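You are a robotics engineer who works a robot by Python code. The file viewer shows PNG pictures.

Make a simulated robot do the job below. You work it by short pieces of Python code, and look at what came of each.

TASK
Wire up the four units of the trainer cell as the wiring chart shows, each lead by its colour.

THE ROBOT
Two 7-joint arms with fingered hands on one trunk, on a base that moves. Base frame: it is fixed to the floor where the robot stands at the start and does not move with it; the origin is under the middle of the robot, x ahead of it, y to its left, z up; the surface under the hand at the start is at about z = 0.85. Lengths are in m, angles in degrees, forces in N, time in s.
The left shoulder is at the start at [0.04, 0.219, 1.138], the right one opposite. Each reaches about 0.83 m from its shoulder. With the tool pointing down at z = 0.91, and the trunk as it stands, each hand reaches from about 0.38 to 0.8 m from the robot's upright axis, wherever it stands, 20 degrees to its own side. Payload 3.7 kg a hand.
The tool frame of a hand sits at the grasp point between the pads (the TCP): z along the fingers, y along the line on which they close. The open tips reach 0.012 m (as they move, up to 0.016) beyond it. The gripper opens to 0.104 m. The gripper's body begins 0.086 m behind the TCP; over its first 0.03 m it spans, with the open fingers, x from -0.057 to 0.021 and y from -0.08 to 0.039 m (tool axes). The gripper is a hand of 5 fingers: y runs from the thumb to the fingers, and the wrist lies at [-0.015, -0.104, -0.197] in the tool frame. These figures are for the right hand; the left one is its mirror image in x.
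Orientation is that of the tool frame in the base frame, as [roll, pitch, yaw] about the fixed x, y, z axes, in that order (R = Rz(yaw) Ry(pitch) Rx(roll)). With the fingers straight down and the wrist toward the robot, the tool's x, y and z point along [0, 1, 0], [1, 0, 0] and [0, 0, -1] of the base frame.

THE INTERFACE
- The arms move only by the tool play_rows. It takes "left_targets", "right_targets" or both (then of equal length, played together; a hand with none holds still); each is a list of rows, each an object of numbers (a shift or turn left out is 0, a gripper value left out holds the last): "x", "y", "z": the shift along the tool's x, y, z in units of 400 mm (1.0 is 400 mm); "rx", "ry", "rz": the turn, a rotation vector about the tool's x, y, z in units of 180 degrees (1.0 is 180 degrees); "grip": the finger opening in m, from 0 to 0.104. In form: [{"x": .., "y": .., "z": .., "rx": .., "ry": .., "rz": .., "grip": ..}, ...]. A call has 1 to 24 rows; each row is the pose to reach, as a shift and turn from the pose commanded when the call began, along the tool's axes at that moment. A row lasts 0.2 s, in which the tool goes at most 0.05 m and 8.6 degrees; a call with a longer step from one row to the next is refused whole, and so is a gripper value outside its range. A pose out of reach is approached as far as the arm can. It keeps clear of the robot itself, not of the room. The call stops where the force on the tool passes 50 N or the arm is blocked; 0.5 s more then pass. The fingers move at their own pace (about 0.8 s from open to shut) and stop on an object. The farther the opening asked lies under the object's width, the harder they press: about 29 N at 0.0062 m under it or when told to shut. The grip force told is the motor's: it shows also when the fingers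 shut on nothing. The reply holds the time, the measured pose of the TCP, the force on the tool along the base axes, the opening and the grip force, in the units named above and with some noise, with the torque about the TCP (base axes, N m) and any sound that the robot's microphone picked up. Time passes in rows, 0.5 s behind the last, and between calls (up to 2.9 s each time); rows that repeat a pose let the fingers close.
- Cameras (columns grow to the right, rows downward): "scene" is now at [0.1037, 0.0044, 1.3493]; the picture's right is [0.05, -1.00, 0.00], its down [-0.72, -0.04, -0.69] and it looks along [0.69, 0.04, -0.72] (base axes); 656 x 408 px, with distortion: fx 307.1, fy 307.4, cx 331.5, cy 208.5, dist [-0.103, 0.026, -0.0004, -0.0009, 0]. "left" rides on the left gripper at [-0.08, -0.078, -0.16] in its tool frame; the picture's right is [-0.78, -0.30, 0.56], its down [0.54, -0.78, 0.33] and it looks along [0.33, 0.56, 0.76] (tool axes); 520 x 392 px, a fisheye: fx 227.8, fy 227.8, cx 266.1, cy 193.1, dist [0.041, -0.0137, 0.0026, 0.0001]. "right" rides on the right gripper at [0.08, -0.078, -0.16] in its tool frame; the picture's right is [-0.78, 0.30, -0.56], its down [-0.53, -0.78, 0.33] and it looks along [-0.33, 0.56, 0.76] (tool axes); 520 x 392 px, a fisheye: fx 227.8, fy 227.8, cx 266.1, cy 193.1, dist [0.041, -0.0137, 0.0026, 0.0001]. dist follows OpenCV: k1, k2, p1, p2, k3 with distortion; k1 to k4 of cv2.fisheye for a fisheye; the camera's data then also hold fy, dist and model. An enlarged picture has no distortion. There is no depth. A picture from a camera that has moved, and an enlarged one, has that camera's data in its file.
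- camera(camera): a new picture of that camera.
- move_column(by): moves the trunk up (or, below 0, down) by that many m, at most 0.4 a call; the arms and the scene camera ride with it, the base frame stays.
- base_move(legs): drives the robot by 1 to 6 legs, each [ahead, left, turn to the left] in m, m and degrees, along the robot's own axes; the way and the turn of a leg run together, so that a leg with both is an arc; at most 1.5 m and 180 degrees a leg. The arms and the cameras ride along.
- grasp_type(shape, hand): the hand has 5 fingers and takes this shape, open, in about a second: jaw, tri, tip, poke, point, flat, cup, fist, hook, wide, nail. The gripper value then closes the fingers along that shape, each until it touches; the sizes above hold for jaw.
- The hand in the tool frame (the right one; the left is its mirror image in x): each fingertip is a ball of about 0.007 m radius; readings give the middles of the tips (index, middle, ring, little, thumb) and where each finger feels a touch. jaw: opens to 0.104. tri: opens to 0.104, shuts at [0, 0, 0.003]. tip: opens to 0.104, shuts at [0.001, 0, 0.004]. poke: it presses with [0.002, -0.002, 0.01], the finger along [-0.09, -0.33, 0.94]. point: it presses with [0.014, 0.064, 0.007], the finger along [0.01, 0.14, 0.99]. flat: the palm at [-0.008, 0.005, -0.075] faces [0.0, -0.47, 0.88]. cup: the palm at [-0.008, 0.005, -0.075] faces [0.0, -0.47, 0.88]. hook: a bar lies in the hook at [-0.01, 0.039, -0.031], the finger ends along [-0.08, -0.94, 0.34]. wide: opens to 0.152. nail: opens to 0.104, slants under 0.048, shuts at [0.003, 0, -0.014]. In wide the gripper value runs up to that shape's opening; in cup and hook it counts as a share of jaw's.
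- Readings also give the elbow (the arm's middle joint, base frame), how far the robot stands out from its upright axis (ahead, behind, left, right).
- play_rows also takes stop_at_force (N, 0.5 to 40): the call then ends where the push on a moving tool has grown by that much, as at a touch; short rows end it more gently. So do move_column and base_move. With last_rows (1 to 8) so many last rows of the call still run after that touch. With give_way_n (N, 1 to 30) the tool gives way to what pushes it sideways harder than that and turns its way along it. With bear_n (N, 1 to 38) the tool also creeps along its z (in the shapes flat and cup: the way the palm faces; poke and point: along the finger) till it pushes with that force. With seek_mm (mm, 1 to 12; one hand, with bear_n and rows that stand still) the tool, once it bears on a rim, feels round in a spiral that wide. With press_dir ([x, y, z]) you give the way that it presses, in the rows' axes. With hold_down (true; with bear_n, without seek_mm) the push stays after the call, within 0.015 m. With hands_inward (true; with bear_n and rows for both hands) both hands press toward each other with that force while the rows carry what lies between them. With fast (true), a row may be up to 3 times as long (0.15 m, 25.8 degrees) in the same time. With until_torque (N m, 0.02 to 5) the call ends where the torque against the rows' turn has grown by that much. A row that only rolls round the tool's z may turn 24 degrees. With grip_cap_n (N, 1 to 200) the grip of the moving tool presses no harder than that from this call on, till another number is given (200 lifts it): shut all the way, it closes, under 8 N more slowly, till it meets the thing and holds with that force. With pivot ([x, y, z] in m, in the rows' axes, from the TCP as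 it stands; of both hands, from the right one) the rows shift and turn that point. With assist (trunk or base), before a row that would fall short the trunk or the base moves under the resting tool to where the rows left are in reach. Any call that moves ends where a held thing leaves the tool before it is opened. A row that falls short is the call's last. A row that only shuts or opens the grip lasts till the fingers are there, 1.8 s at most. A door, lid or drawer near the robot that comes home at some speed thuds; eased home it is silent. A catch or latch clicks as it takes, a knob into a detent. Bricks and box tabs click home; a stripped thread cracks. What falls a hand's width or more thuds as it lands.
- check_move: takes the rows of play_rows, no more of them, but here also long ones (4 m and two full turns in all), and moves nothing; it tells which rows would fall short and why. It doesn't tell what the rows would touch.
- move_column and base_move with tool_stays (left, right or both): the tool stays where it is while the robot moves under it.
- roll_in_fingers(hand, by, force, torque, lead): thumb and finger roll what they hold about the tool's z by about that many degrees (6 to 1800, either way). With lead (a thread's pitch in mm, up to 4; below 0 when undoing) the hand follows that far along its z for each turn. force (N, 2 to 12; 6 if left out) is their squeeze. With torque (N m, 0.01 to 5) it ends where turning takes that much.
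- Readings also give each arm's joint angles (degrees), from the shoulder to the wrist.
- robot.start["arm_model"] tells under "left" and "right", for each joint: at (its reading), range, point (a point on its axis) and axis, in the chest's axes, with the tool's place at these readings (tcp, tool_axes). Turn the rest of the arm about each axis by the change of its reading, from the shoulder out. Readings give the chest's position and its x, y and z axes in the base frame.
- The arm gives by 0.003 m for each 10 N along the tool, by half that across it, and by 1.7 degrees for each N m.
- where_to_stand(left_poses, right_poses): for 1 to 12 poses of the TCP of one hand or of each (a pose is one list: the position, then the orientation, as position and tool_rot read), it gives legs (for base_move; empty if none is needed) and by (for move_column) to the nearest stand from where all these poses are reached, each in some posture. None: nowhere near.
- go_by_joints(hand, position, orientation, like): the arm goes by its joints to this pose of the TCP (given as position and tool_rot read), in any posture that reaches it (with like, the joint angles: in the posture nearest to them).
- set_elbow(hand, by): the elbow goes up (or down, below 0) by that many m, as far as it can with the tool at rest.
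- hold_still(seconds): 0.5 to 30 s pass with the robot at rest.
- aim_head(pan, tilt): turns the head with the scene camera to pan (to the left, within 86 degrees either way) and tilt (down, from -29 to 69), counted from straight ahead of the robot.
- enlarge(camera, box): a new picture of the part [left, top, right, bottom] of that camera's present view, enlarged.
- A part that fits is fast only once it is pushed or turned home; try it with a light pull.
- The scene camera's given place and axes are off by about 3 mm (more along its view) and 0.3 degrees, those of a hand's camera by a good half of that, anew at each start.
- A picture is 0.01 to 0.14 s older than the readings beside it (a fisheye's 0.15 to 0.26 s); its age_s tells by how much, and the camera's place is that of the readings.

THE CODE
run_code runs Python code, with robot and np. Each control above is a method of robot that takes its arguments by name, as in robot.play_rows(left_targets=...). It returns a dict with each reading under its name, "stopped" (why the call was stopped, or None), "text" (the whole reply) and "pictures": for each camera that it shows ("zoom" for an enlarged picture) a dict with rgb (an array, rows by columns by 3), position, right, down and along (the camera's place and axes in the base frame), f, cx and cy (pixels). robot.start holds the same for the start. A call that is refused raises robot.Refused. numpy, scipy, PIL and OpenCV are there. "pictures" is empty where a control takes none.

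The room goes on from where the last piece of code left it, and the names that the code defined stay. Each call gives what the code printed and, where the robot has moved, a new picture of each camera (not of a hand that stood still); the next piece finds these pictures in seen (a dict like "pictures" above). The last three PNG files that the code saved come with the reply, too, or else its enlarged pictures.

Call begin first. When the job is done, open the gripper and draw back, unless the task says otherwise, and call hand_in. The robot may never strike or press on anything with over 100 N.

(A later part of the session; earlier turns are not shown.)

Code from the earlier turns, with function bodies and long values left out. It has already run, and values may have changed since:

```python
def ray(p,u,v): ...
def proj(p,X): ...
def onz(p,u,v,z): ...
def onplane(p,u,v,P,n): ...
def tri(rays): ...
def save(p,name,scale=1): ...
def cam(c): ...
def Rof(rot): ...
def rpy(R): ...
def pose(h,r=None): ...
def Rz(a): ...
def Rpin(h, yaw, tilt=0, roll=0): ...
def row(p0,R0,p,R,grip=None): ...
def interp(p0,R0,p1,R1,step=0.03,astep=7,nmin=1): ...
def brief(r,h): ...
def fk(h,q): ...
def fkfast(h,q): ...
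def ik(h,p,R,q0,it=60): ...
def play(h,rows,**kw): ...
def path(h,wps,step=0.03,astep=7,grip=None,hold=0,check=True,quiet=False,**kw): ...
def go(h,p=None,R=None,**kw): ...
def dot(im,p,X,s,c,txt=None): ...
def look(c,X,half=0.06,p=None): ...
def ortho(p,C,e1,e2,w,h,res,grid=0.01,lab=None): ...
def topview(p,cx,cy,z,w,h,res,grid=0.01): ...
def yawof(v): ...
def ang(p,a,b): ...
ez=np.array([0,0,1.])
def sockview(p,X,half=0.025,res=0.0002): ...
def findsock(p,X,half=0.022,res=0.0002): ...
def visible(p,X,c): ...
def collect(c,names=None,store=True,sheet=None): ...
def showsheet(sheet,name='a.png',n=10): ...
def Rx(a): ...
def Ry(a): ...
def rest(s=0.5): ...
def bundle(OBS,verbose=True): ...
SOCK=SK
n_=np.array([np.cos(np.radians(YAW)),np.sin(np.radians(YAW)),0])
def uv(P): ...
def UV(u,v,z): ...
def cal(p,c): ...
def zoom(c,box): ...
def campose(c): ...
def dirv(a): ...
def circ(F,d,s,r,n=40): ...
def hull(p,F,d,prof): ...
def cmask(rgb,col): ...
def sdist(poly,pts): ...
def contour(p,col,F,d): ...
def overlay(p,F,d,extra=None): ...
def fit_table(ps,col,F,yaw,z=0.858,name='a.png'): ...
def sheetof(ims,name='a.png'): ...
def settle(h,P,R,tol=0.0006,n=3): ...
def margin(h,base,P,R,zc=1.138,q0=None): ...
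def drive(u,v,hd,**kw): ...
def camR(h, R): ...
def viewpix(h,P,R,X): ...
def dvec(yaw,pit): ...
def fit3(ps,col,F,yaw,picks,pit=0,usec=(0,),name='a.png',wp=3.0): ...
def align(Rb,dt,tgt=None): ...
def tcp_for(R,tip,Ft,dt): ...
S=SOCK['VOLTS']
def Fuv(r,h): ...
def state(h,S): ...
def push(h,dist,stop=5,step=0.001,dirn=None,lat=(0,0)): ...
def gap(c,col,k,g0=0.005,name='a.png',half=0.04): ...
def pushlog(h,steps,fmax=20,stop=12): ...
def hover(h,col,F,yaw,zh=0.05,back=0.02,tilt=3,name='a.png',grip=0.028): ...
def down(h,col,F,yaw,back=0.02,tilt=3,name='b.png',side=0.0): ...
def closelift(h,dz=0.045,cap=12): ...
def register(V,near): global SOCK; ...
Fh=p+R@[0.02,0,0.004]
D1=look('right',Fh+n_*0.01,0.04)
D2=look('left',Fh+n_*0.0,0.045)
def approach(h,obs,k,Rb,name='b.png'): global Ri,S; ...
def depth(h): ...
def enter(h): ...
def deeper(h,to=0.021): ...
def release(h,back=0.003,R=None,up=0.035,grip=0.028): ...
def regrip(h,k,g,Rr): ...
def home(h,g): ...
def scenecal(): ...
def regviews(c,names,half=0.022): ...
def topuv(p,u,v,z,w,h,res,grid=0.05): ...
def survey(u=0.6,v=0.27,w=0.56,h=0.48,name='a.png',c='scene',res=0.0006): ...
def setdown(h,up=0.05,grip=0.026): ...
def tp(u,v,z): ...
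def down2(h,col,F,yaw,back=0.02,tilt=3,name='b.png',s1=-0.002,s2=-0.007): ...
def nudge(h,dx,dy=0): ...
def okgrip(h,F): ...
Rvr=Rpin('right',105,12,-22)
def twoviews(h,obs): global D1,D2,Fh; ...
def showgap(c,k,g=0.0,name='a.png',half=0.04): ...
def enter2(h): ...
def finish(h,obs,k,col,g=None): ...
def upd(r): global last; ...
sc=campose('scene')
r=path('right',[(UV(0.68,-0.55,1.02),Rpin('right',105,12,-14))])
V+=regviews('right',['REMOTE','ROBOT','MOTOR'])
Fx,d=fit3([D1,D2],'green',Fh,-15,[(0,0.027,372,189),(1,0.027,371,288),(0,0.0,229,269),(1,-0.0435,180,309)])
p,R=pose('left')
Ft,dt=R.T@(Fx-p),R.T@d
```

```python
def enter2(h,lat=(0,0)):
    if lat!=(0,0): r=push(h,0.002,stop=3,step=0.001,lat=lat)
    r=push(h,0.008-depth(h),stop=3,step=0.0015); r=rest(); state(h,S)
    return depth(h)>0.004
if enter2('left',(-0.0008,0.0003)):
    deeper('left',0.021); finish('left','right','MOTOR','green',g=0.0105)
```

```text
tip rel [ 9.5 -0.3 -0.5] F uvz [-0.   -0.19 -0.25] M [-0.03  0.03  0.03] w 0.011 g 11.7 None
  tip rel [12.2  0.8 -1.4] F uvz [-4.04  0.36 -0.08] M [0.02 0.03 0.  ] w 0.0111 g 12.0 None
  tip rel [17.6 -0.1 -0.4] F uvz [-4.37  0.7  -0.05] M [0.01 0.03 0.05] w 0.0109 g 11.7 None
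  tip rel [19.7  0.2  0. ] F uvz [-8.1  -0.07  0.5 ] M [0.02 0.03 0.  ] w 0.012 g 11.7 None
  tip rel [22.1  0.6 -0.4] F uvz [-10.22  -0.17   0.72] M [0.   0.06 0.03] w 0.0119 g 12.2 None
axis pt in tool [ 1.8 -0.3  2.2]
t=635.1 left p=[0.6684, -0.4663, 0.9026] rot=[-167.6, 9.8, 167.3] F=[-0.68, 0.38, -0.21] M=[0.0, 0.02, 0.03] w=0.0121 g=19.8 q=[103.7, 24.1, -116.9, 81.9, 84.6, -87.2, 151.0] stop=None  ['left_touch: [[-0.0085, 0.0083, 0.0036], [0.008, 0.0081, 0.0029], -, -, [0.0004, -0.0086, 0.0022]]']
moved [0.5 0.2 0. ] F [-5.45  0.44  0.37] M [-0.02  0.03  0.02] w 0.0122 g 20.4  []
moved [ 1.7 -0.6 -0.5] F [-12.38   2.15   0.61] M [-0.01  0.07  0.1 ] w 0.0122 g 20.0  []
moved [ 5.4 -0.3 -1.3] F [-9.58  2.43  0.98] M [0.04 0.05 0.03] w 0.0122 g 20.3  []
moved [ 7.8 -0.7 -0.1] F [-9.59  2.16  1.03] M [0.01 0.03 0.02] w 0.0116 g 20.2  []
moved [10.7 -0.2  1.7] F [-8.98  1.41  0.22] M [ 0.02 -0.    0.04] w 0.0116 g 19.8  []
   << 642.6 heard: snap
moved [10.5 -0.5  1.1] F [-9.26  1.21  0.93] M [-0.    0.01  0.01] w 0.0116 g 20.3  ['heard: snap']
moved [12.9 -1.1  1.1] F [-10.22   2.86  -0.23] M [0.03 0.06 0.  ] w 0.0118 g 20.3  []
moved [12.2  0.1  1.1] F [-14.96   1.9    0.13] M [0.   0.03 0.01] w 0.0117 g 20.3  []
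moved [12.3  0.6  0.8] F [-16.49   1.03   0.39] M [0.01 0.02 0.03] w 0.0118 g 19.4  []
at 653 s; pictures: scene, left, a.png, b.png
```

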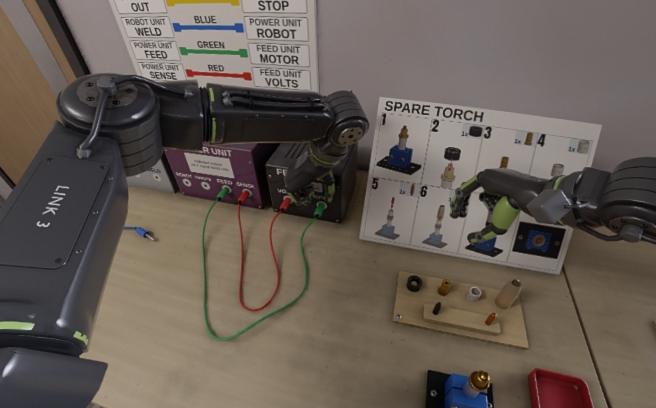

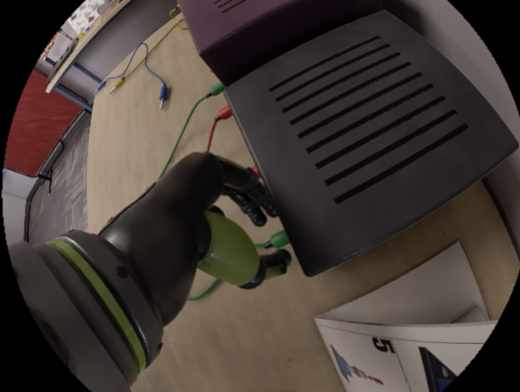

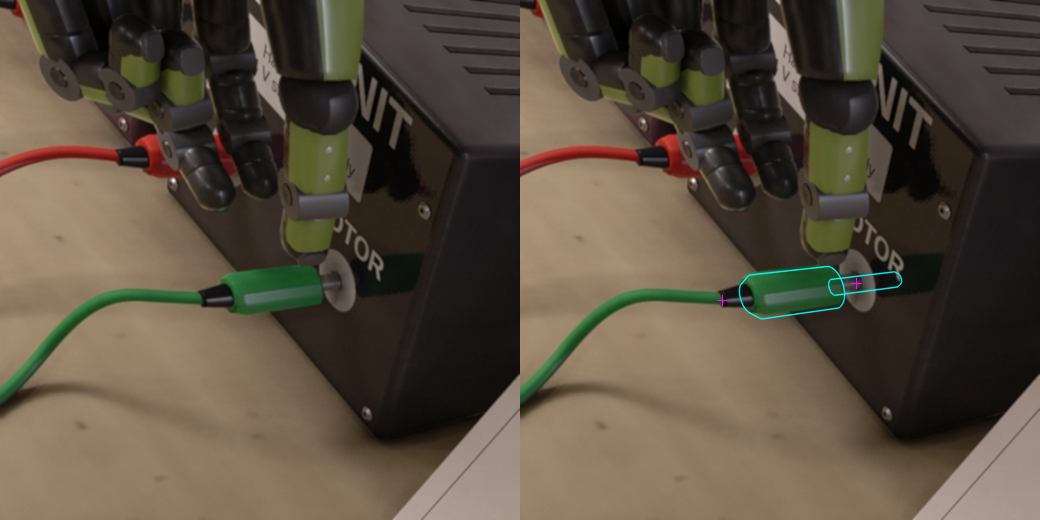

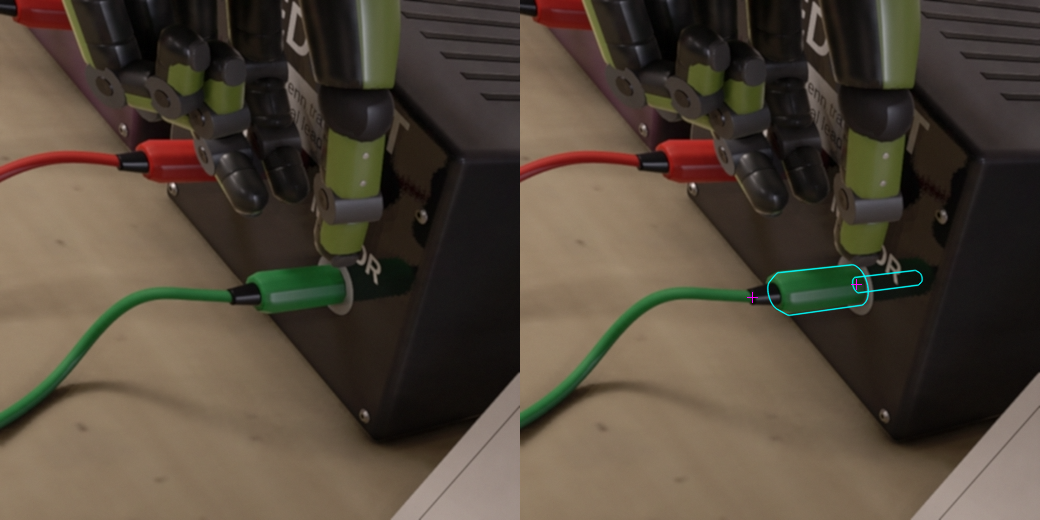

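```python
p,R=pose('left')
r=path('left',[(p-n_*0.06+ez*0.05,None),(UV(0.65,-0.22,1.06),Rpin('left',-110,3))])
r=path('right',[(UV(0.62,-0.64,1.10),Rpin('right',80,5,-5))])
r=drive(0.02,0.17,-15)
r=go('left',UV(0.50,0.56,1.10),Rpin('left',-150,3))
r=upd(robot.aim_head(pan=12,tilt=46)); rest()
survey(0.57,0.2,0.68,0.52,res=0.00065)
```

```text
t=657.6 left p=[0.5719, -0.3809, 1.0574] rot=[179.7, 3.2, 69.9] F=[0.8, -1.0, -0.3] M=[0.01, -0.01, 0.05] w=0.0301 g=0.0 q=[127.4, 65.9, -110.1, 121.5, 82.7, -68.5, 53.9] stop=None  
t=659.1 right p=[0.4311, -0.7776, 1.1003] rot=[174.9, -5.1, 80.3] F=[-0.4, -0.5, 0.0] M=[-0.01, 0.0, 0.01] w=0.0305 g=0.1 q=[120.4, 60.2, -91.7, 128.6, -99.1, 77.5, -112.1] stop=None  
base [0.0246 0.16  ] -16.4 None chest z 1.1401
t=664.5 left p=[0.6274, 0.4151, 1.0988] rot=[179.6, 2.8, 29.8] F=[0.8, 0.0, -0.2] M=[0.01, 0.03, 0.01] w=0.0301 g=0.0 q=[125.0, 74.6, -104.9, 82.0, 120.0, -80.4, -33.3] stop=None
at 666 s; pictures: scene, right, left, a.png
```

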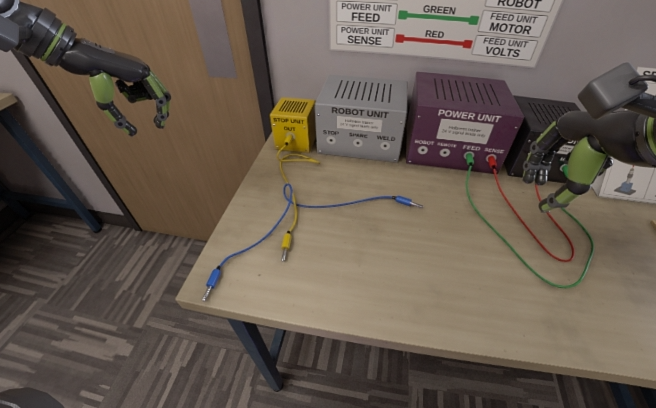

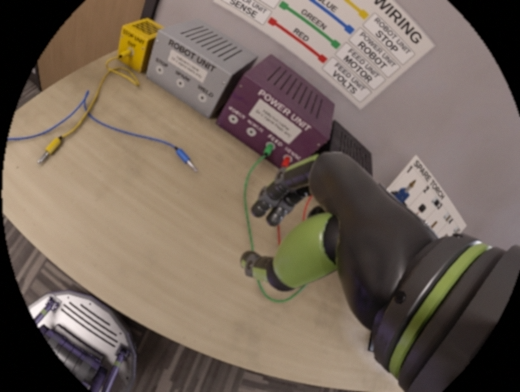

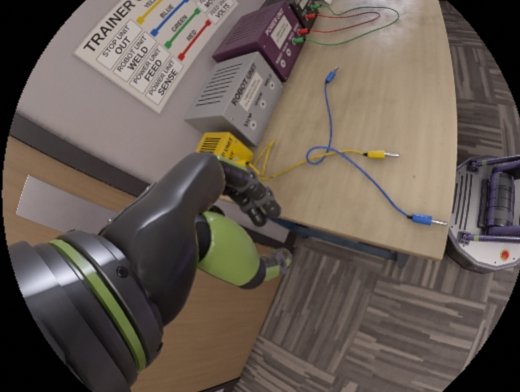

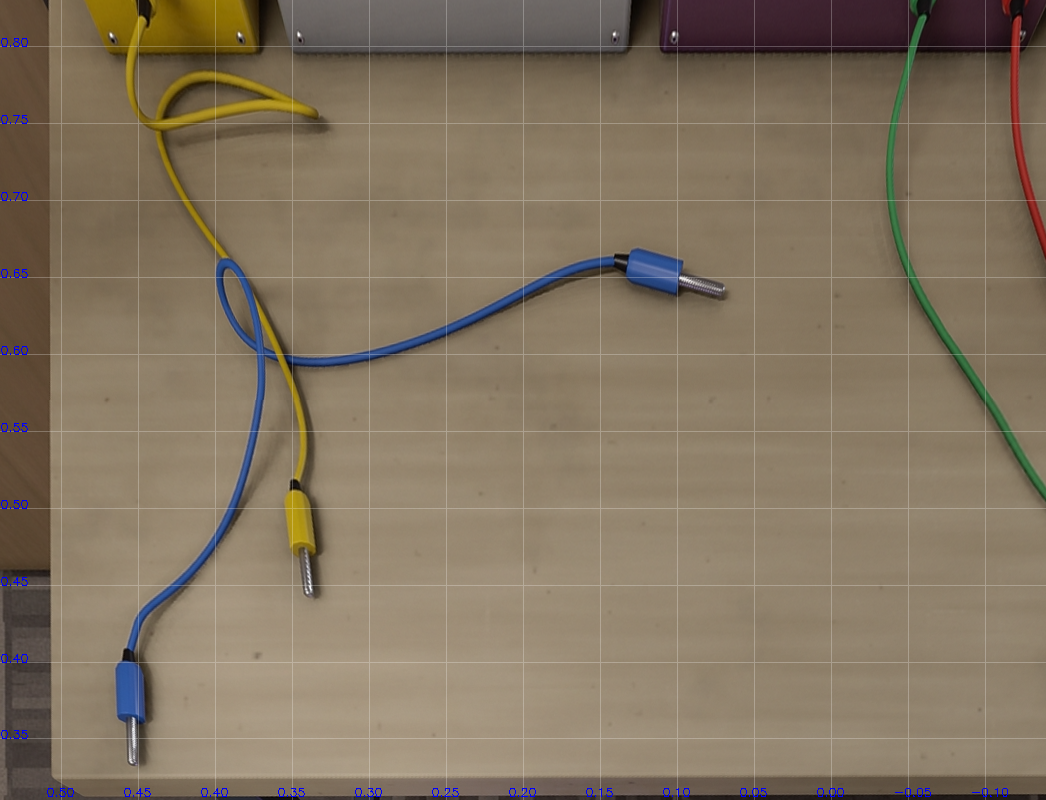

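```python
q=UV(0.47,0.342,0.858)
r=go('left',UV(0.49,0.345,0.98),Rpin('left',-187,3),grip=0.027)
F,yw=hover('left','yellow',q,-187,zh=0.06,grip=0.027)
F,yw=down('left','yellow',F,yw,side=-0.0005,back=0.019)
print(okgrip('left',F))
if okgrip('left',F):
    r=closelift('left',dz=0.03)
    if r.get('left_touch') and not r['stopped']:
        r=path('left',[(UV(0.50,0.27,0.92),Rpin('left',-160,3)),(UV(0.48,0.29,1.12),Rpin('left',-135,3))],step=0.015,astep=5); rest()
        z=look('scene',UV(0.66,0.36,0.92),0.17); save(z,'c.png',1.4)
```

```text
t=668.4 left p=[0.5624, 0.205, 0.9792] rot=[179.9, 3.2, -6.8] F=[0.6, -0.4, 0.3] M=[0.02, -0.01, -0.02] w=0.0268 g=0.0 q=[106.2, 56.0, -105.9, 96.9, 127.7, -61.8, -48.2] stop=None  
fit yellow [0.543  0.2131 0.858 ] yaw -189.6 inliers 0.4
fit yellow [0.5409 0.2087 0.858 ] yaw -187.4 inliers 0.53
t=674.4 left p=[0.5569, 0.2043, 0.8636] rot=[179.9, 2.9, -9.4] F=[-0.68, -0.31, 2.89] M=[-0.12, -0.04, -0.02] w=0.0275 g=0.2 q=[94.0, 54.3, -110.5, 95.3, 125.2, -50.5, -58.6] stop=None  ['left_touch: [-, [0.0129, 0.0182, 0.0107], -, -, -]']
fit yellow [0.5404 0.2098 0.858 ] yaw -186.2 inliers 0.62
front in tool mm [-16.8  -2.8   6.5] dyaw 3.4
True
t=676.8 left p=[0.5571, 0.2047, 0.8636] rot=[-179.7, 3.0, -9.3] F=[-0.24, -0.64, 2.2] M=[-0.03, 0.01, -0.01] w=0.011 g=12.3 q=[94.1, 54.3, -110.5, 95.3, 125.0, -50.7, -58.3] stop=None  ['left_touch: [[-0.0095, 0.0059, 0.0037], [0.0098, 0.0066, 0.0063], -, -, [0.0001, -0.0094, 0.0027]]']
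[[-0.0079, 0.0097, 0.0039], [0.0086, 0.0105, 0.0041], [0.0254, -0.0062, -0.0639], [0.0364, -0.0073, -0.0693], [-0.0004, -0.0148, 0.0029]]
t=678.9 left p=[0.5587, 0.2064, 0.8894] rot=[-179.8, 3.1, -9.3] F=[-0.07, -0.17, 0.15] M=[-0.01, 0.01, 0.01] w=0.0108 g=12.7 q=[96.8, 55.1, -108.9, 96.2, 125.2, -53.9, -56.0] stop=None  ['left_touch: [[-0.0084, 0.0058, 0.0047], [0.0095, 0.005, 0.0037], -, -, [0.0003, -0.0102, 0.0031]]']
t=683.5 left p=[0.5382, 0.1543, 1.1232] rot=[179.8, 3.0, 44.7] F=[-0.4, -0.1, -1.1] M=[0.01, 0.0, -0.03] w=0.0108 g=12.6 q=[140.7, 48.0, -117.8, 111.7, 107.7, -56.4, 32.6] stop=None  ['left_touch: [[-0.0077, 0.0051, 0.0043], [0.0087, 0.0053, 0.0038], -, -, [0.0004, -0.0103, 0.0026]]']
at 684 s; pictures: scene, left, a.png, b.png, c.png
```

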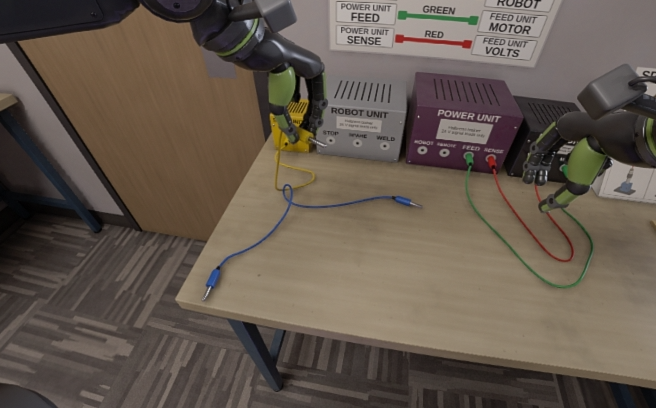

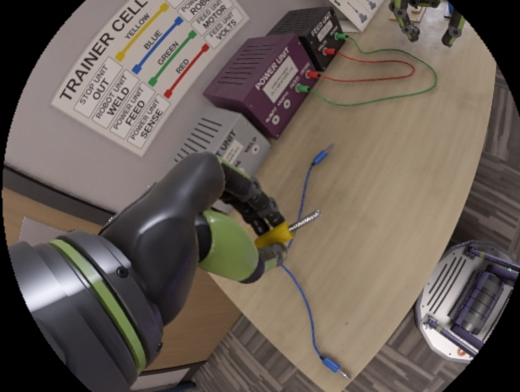

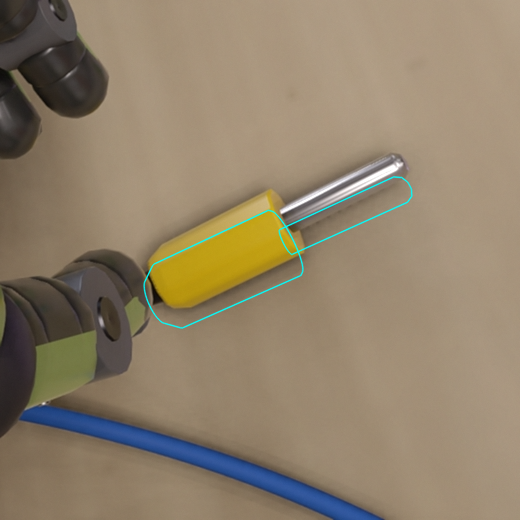

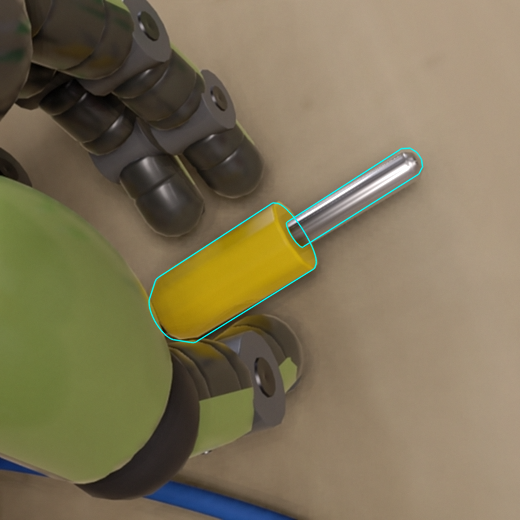

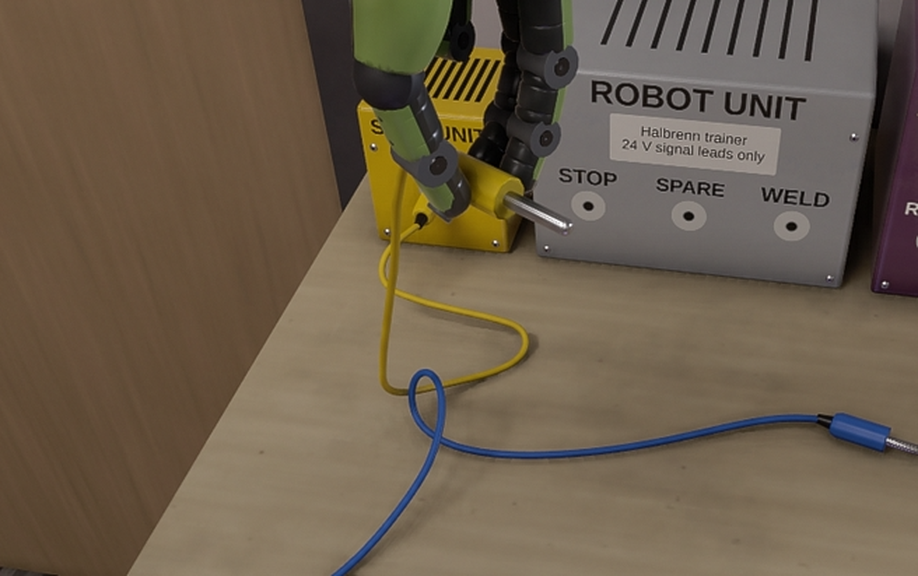

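```python
r=path('left',[(UV(0.46,0.28,1.24),Rpin('left',-100,3))],step=0.015,astep=5); rest()
z=look('scene',UV(0.62,0.34,0.97),0.2); save(z,'a.png',1.2)
r=path('left',[(UV(0.48,0.27,1.08),Rpin('left',-70,3))],step=0.015,astep=5); rest()
z=look('scene',UV(0.62,0.34,0.92),0.2); save(z,'b.png',1.2)
```

```text
t=686.6 left p=[0.5156, 0.1504, 1.2385] rot=[-179.8, 2.9, 80.1] F=[0.6, -0.5, -0.3] M=[0.0, 0.03, -0.02] w=0.0108 g=11.5 q=[152.8, 35.1, -112.0, 101.8, 108.7, -81.3, 67.9] stop=None  ['left_touch: [[-0.0085, 0.005, 0.0042], [0.0092, 0.0046, 0.0034], -, -, [0.0008, -0.0097, 0.0025]]']
t=689.9 left p=[0.5358, 0.1383, 1.0807] rot=[179.9, 2.8, 110.0] F=[-0.3, -1.0, -0.3] M=[0.0, -0.03, -0.03] w=0.0098 g=12.2 q=[143.7, 23.2, -125.0, 113.7, 96.3, -77.8, 114.7] stop=None  ['left_touch: [[-0.008, 0.0041, 0.0042], [0.008, 0.0042, 0.0036], -, -, [0.0, -0.0106, 0.0024]]']
at 690 s; pictures: scene, left, a.png, b.png
```

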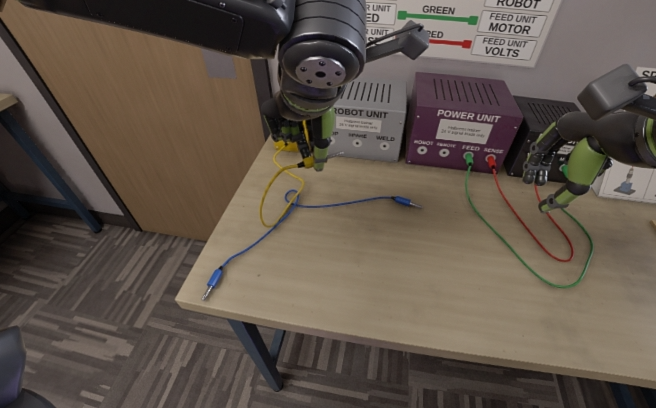

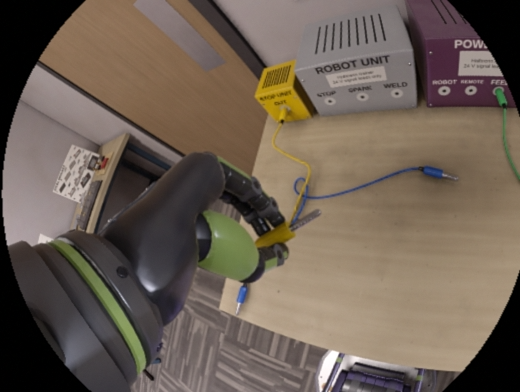

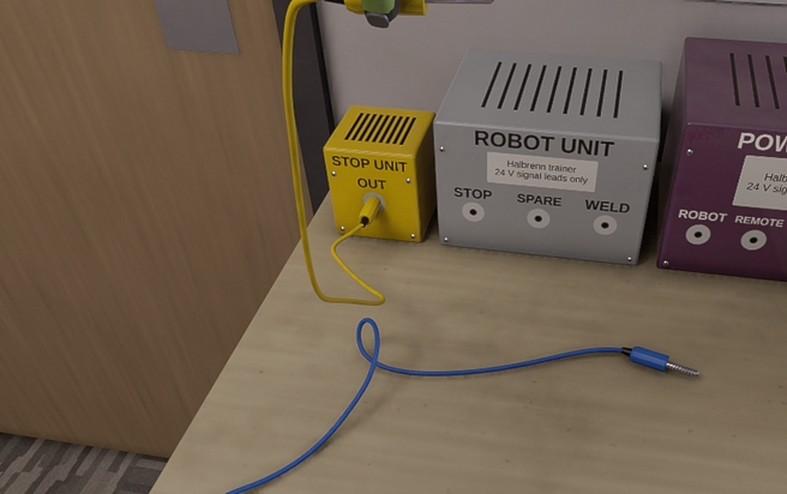

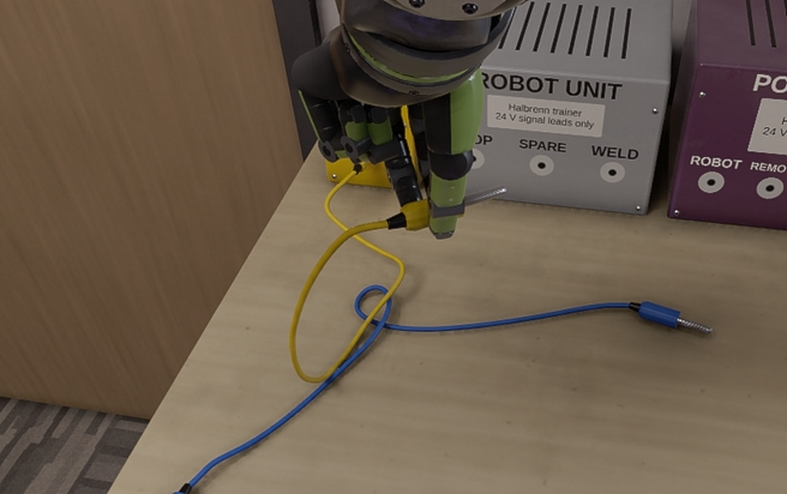

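```python
r=path('left',[(UV(0.48,0.33,1.08),Rpin('left',-55,3))],step=0.015,astep=5)
r=drive(0.2,0.10,-15); brief(r,'left'); rest()
V=regviews('left',['STOP','SPARE','WELD','ROBOT'])
r=upd(robot.aim_head(pan=25,tilt=48))
r=path('left',[(UV(0.68,0.27,0.97),Rpin('left',-50,3))],step=0.012,astep=5); rest()
V+=regviews('left',['STOP','SPARE','WELD','ROBOT'])
z=look('scene',UV(0.64,0.36,0.88),0.16); save(z,'b.png',1.3)
```

```text
t=691.7 left p=[0.5493, 0.1959, 1.0798] rot=[-179.8, 3.3, 124.7] F=[-0.8, 0.2, -0.1] M=[0.01, -0.02, -0.01] w=0.0098 g=12.2 q=[142.4, 29.9, -125.7, 114.4, 95.6, -86.7, 122.1] stop=None  ['left_touch: [[-0.0079, 0.0047, 0.0046], [0.0079, 0.0045, 0.004], -, -, [-0.0001, -0.0118, 0.0029]]']
base [0.2015 0.0986] -14.8 None chest z 1.1397
t=694.3 left p=[0.7021, 0.1039, 1.0794] rot=[-180.0, 3.3, 126.5] F=[-0.6, 0.5, -0.3] M=[0.0, -0.04, -0.04] w=0.0098 g=11.8 q=[142.5, 29.8, -125.7, 114.6, 95.7, -86.9, 122.9] stop=None  ['left_touch: [[-0.0082, 0.0054, 0.0043], [0.0079, 0.0053, 0.0043], -, -, [0.0002, -0.0103, 0.0025]]']
t=698.5 left p=[0.7256, 0.0851, 0.9699] rot=[179.9, 3.1, 130.0] F=[-0.2, 0.4, 0.6] M=[-0.01, -0.01, 0.01] w=0.0108 g=11.3 q=[124.0, 25.6, -126.0, 111.8, 82.7, -85.0, 135.6] stop=None  ['left_touch: [[-0.0092, 0.0062, 0.0039], [0.009, 0.005, 0.0027], -, -, [-0.0008, -0.0098, 0.0026]]']
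at 699 s; pictures: scene, right, left, b.png
```

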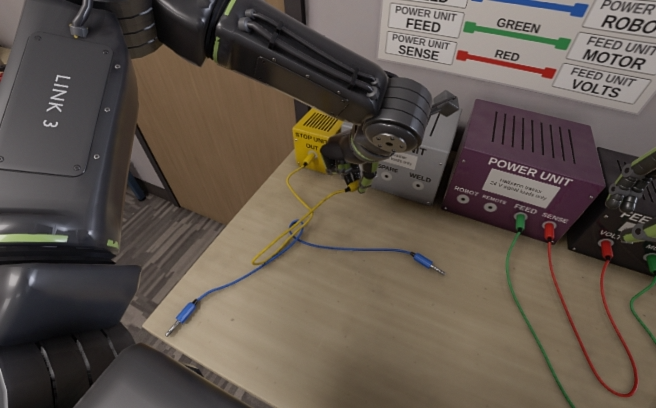

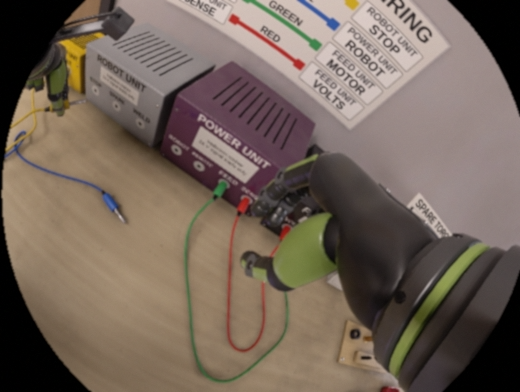

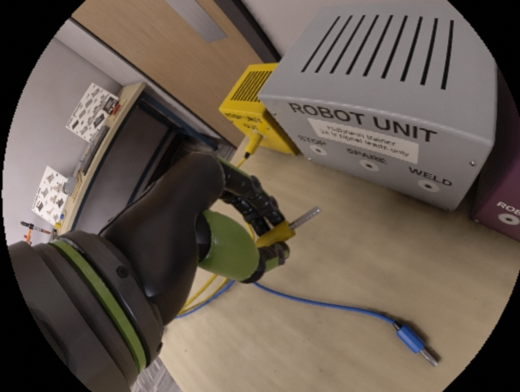

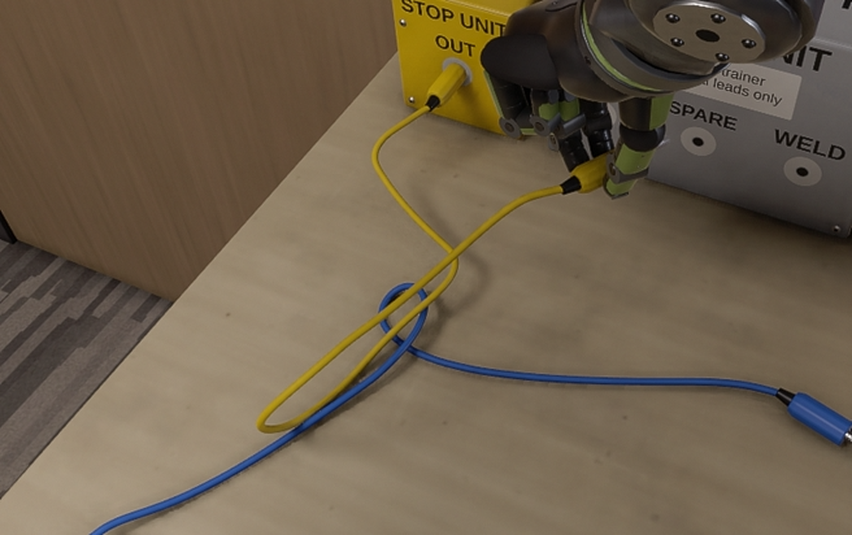

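```python
r=path('left',[(SOCK['STOP']-n_*0.095+ez*0.005,Rpin('left',-15,3,-12))],step=0.012,astep=5)
r=path('right',[(UV(0.66,-0.02,1.05),Rpin('right',95,8,-12)),(UV(0.69,0.04,0.965),Rvr)]); rest(1.0)
V+=regviews('right',['STOP','SPARE','WELD']); register(V,'STOP')
twoviews('left','right')
```

```text
t=701.0 left p=[0.7595, 0.1185, 0.9041] rot=[-168.1, 2.5, 165.9] F=[-0.1, -0.1, -0.7] M=[-0.02, 0.03, -0.01] w=0.0108 g=12.6 q=[112.2, 29.4, -125.9, 95.1, 93.1, -85.2, 151.1] stop=None  ['left_touch: [[-0.0083, 0.0054, 0.0039], [0.0082, 0.0049, 0.0029], -, -, [-0.0001, -0.0106, 0.003]]']
t=703.1 right p=[0.6758, -0.1401, 0.9689] rot=[157.4, -10.9, 109.8] F=[-0.1, -0.1, -0.9] M=[0.0, 0.0, -0.02] w=0.0305 g=0.0 q=[88.9, 52.6, -96.4, 122.2, -139.5, 36.1, -113.2] stop=None  
shift u,v,z,yaw [ 0.18  1.17  0.21 -0.03] res [('l', 'STOP', 0.2), ('l', 'SPARE', 0.2), ('l', 'WELD', 0.5), ('l', 'STOP', 0.6), ('l', 'SPARE', 0.6), ('l', 'WELD', 0.3), ('r', 'STOP', 0.4), ('r', 'SPARE', 0.5), ('r', 'WELD', 0.4)]
at 704 s; pictures: scene, right, left, a.png, b.png
```

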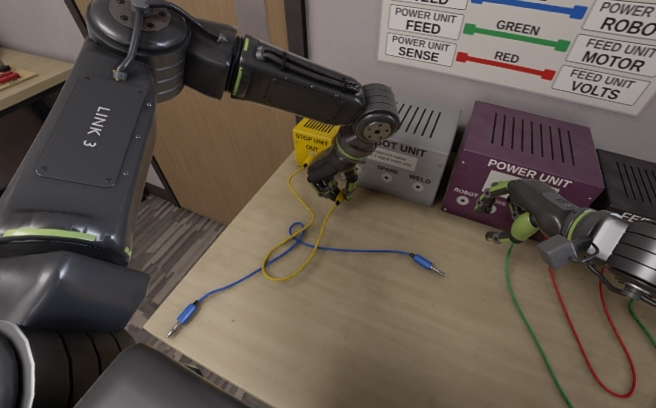

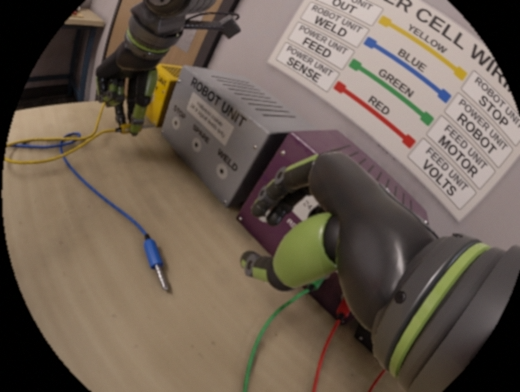

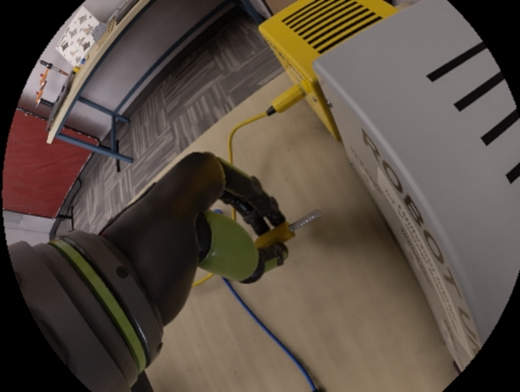

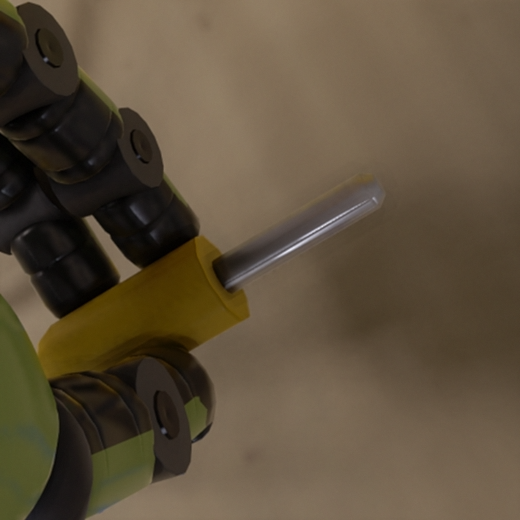

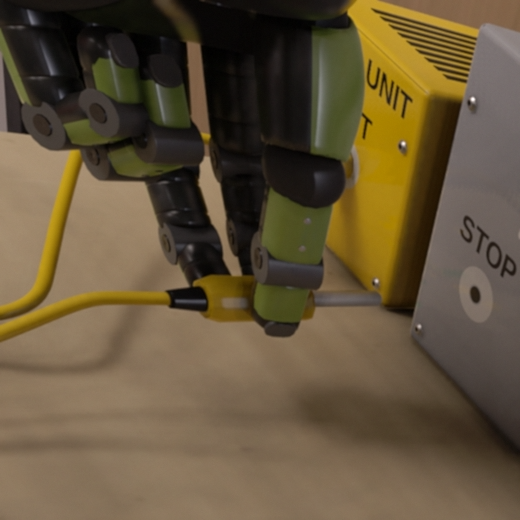

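```python
Fx,d=fit3([D1,D2],'yellow',Fh,-15,[(0,0.027,366,193),(1,0.027,376,299),(0,0.0,223,274),(1,-0.0435,168,298)])
p,R=pose('left'); Ft,dt=R.T@(Fx-p),R.T@d; print(Ft,dt)
z,z2=approach('left','right','STOP',Rpin('left',-15,3,-12))
```

```text
front uv [0.722  0.3091 0.8996] tip uv [0.752  0.3089 0.9   ] yaw -15.5 pitch 0.7 pick res mm [0.2633 0.12   0.3433 0.5133]
[-0.0186 -0.0009  0.0055] [-0.9992 -0.0154  0.0379]
  tip rel [-1.4  0.2 -0.2] F uvz [0.13 0.09 0.43] M [-0.01 -0.02  0.02] w 0.0103 g 12.4 None
  q [108.5, 26.0, -124.6, 82.9, 93.5, -85.4, 143.1]
at 707 s; pictures: scene, left, a.png, b.png
```

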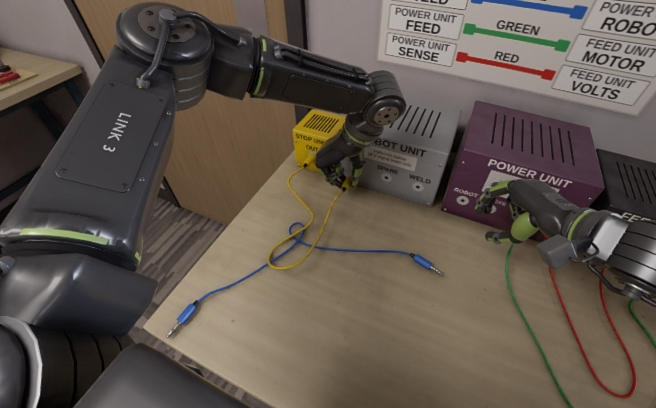

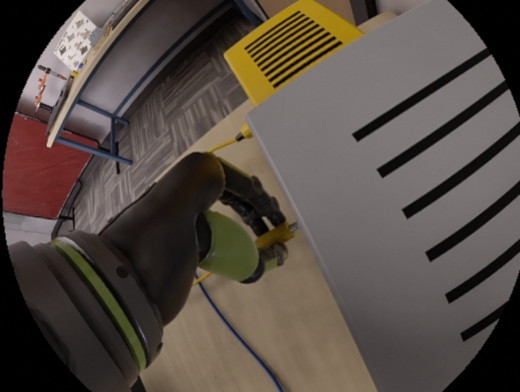

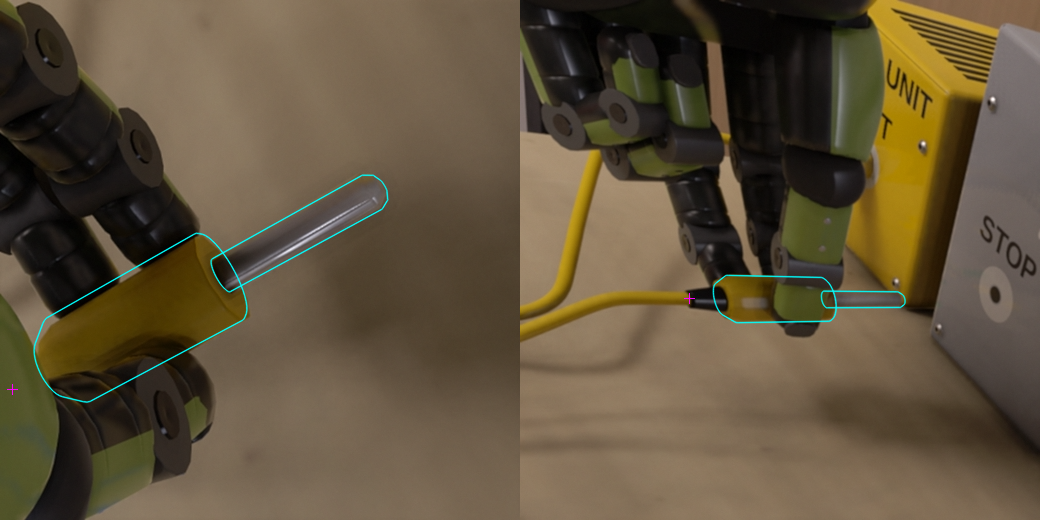

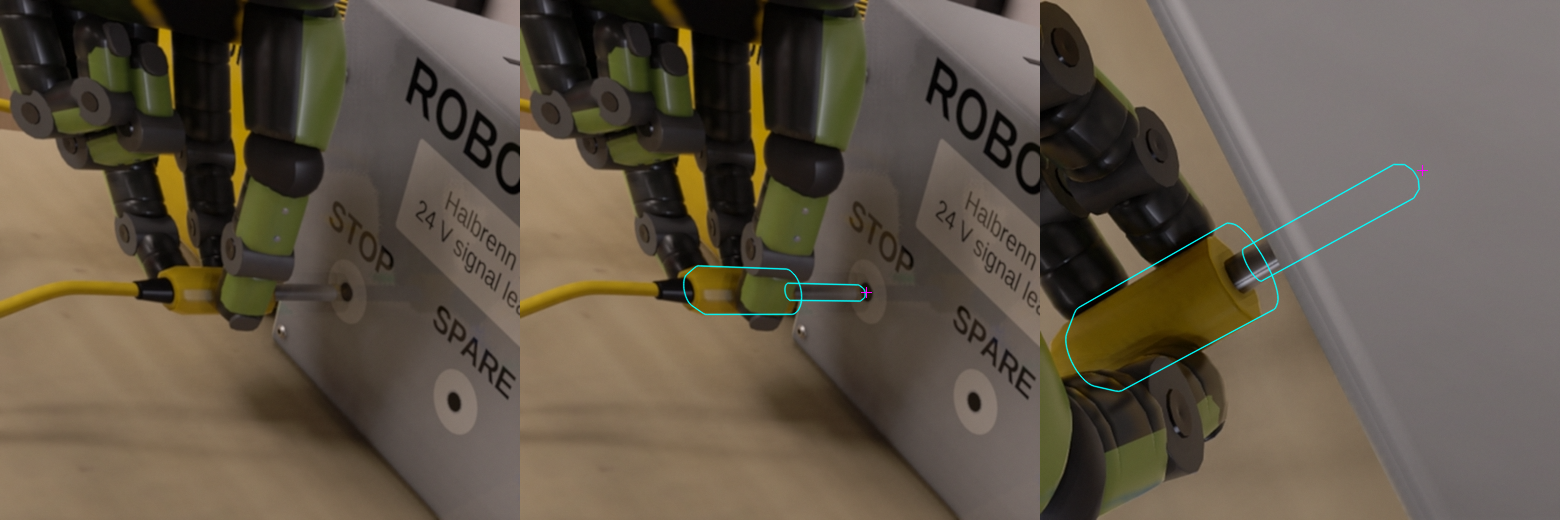

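```python
r=push('left',0.012,stop=3,step=0.0015); r=rest(); state('left',S)
if depth('left')>0.004:
    deeper('left',0.021); finish('left','right','STOP','yellow',g=0.0105)
```

```text
tip rel [ 8.1  0.9 -1.9] F uvz [-0.43  0.05  0.65] M [-0.01 -0.01 -0.04] w 0.011 g 11.7 None
  tip rel [13.6  0.4 -1.5] F uvz [-2.85 -0.01  0.01] M [-0.01  0.02 -0.01] w 0.0118 g 12.3 None
  tip rel [18.5  0.7 -0.2] F uvz [-3.18 -0.1   0.3 ] M [ 0.    0.03 -0.04] w 0.0105 g 11.9 None
  tip rel [20.9 -0.1 -1.5] F uvz [-5.8   0.78  0.79] M [ 0.03  0.01 -0.01] w 0.0106 g 11.9 None
axis pt in tool [1.5 0.  1. ]
t=725.4 left p=[0.82, 0.1022, 0.9001] rot=[-167.9, 9.7, 166.7] F=[-0.15, -1.64, 0.11] M=[-0.01, 0.0, 0.03] w=0.0115 g=19.6 q=[109.1, 25.9, -125.6, 84.9, 88.3, -81.1, 149.6] stop=None  ['left_touch: [[-0.0078, 0.0075, 0.0034], [0.0082, 0.0088, 0.0018], -, -, [0.0008, -0.0067, 0.0029]]']
moved [0.7 1.1 1.1] F [-4.67 -0.62  0.97] M [-0.05  0.04  0.01] w 0.0116 g 20.1  []
moved [1.3 0.9 1.5] F [-11.51   0.17   1.7 ] M [-0.03  0.02  0.09] w 0.0115 g 19.8  []
moved [3.3 1.8 1.3] F [-12.45   1.1    1.38] M [ 0.01 -0.02  0.04] w 0.0116 g 20.1  []
moved [ 7.5  0.9 -0.3] F [-9.6   0.62  1.62] M [-0.03  0.    0.05] w 0.0116 g 20.3  []
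moved [9.8 1.7 1.5] F [-10.13  -0.15   1.62] M [-0.02 -0.05  0.05] w 0.0117 g 19.5  []
   << 733.1 heard: snap
moved [14.3  1.   0.5] F [-9.33  0.18  2.  ] M [-0.01 -0.01  0.01] w 0.0119 g 19.8  ['heard: snap']
moved [13.5  1.1  1.6] F [-10.66  -0.51   1.72] M [ 0.   -0.01  0.01] w 0.0118 g 20.2  []
moved [13.7  1.1  1.5] F [-12.6    0.06   1.53] M [ 0.01 -0.02  0.  ] w 0.0118 g 20.2  []
moved [14.   1.1  1.6] F [-15.1    0.11   0.39] M [0.03 0.02 0.02] w 0.0118 g 19.9  []
at 743 s; pictures: scene, left, a.png, b.png
```

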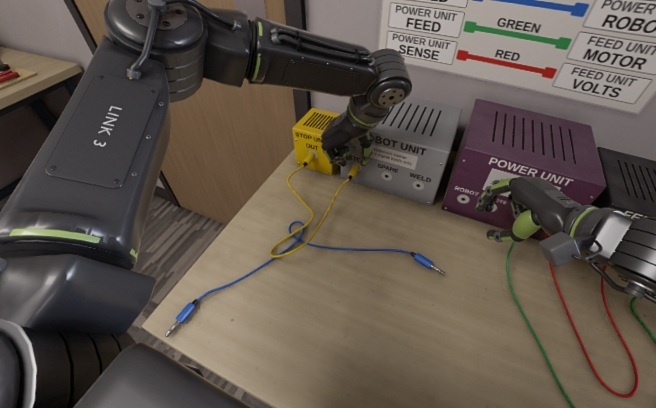

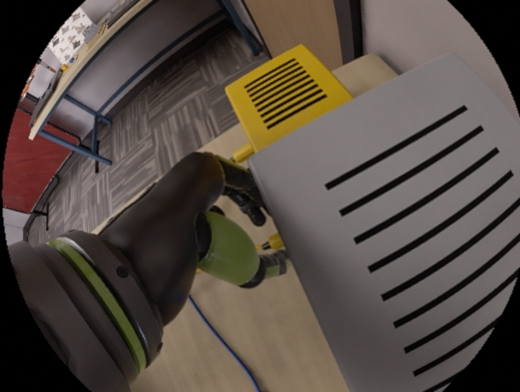

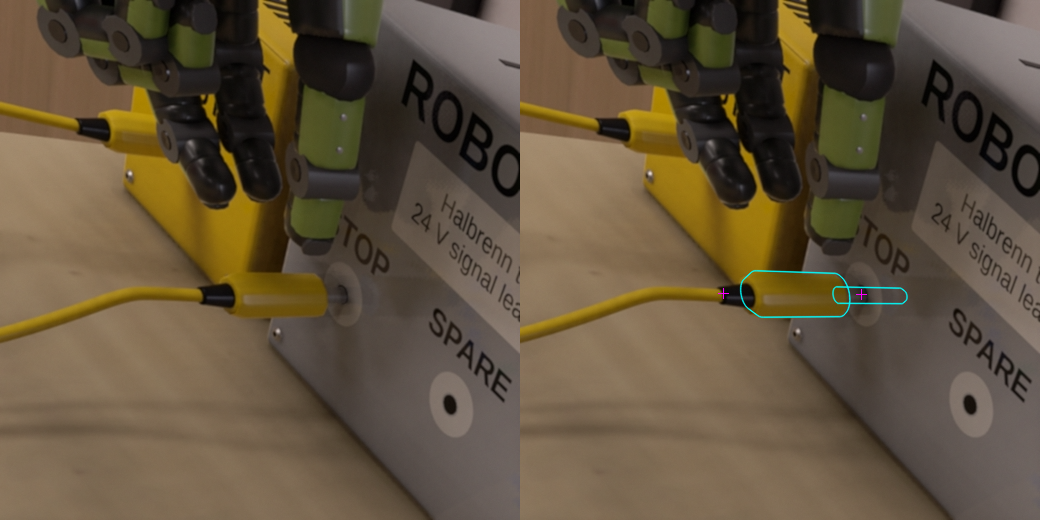

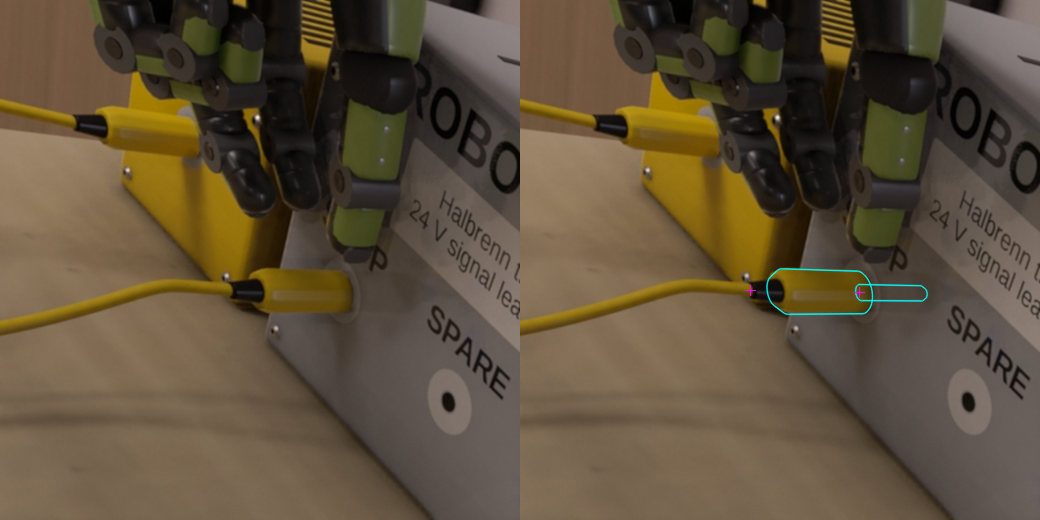

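```python
p,R=pose('left'); Rr=Rpin('left',-15,10,-12)
r=path('left',[(p-n_*0.02+ez*0.03,None),(SOCK['OUT']-n_*0.04+ez*0.07,Rr),(SOCK['OUT']-n_*0.026+ez*0.04,Rr)],step=0.012)
r=go('right',UV(0.70,0.14,0.96),Rvr); rest(0.8)
S=SOCK['OUT']; showgap('right','OUT',0.0,'a.png')
r=regrip('left','OUT',0.0,Rr)
print('press'); pushlog('left',[0.002]*7,fmax=17)
print('pull'); pushlog('left',[-0.003]*4,fmax=30,stop=14)
showgap('right','OUT',0.0,'b.png');
```

```text
t=747.3 left p=[0.8559, 0.208, 0.9419] rot=[-167.6, 9.8, 167.4] F=[-0.4, 0.7, 0.4] M=[-0.02, -0.01, 0.0] w=0.0282 g=0.0 q=[111.4, 40.3, -122.2, 83.4, 83.5, -84.1, 135.2] stop=None  
t=749.3 right p=[0.7129, -0.0459, 0.9567] rot=[157.5, -10.9, 109.7] F=[-0.2, 0.3, -0.5] M=[-0.01, 0.0, -0.02] w=0.0305 g=0.1 q=[84.3, 33.5, -92.3, 114.4, -147.1, 46.4, -104.8] stop=None  
axis pt in tool [-3.2 -0.5  1.1]
t=756.3 left p=[0.8557, 0.2105, 0.9003] rot=[-167.8, 10.1, 167.3] F=[-1.34, 0.27, 0.0] M=[0.0, -0.01, 0.01] w=0.0092 g=19.9 q=[107.9, 40.1, -124.3, 83.9, 81.2, -79.7, 138.2] stop=None  ['left_touch: [[-0.0082, 0.0056, 0.0037], [0.0068, 0.0048, 0.0014], -, -, [-0.0001, -0.01, 0.0002]]']
press
moved [0.4 0.3 0.1] F [-3.72 -0.54  0.07] M [-0.03 -0.02  0.08] w 0.0092 g 20.1  []
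moved [ 2.8 -1.4 -1.4] F [-8.19 -0.24  0.17] M [-0.01 -0.01  0.06] w 0.0091 g 19.9  []
moved [ 1.5 -1.2 -0.1] F [-9.94  0.07 -1.05] M [-0.03  0.01  0.11] w 0.0088 g 20.2  []
moved [ 4.  -1.3 -1.7] F [-12.29  -0.69  -2.18] M [-0.02 -0.01 -0.03] w 0.0096 g 20.4  []
moved [ 4.9 -0.  -0.8] F [-14.92  -0.41  -0.64] M [0.02 0.01 0.  ] w 0.0097 g 20.2  []
moved [ 5.6 -1.1 -2.1] F [-16.46  -1.33  -0.82] M [ 0.04 -0.01  0.01] w 0.0098 g 20.1  []
moved [ 9.3 -1.5 -1.7] F [-15.89  -2.17  -2.6 ] M [-0.02  0.01  0.1 ] w 0.0086 g 20.1  []
pull
moved [-2.  -0.   0.8] F [-11.06  -0.38  -2.77] M [0.   0.   0.06] w 0.0088 g 20.2  []
moved [-2.3 -0.2  0.2] F [-5.24 -0.55 -3.32] M [-0.02 -0.01  0.01] w 0.0087 g 19.9  []
moved [-3.9  0.6  1.2] F [ 0.14 -2.07 -3.93] M [-0.02 -0.04 -0.02] w 0.0086 g 20.1  []
moved [-4.8 -0.9 -0.5] F [ 3.01 -1.31 -4.94] M [ 0.01 -0.01 -0.02] w 0.0086 g 20.3  []
at 771 s; pictures: scene, right, left, a.png, b.png
```

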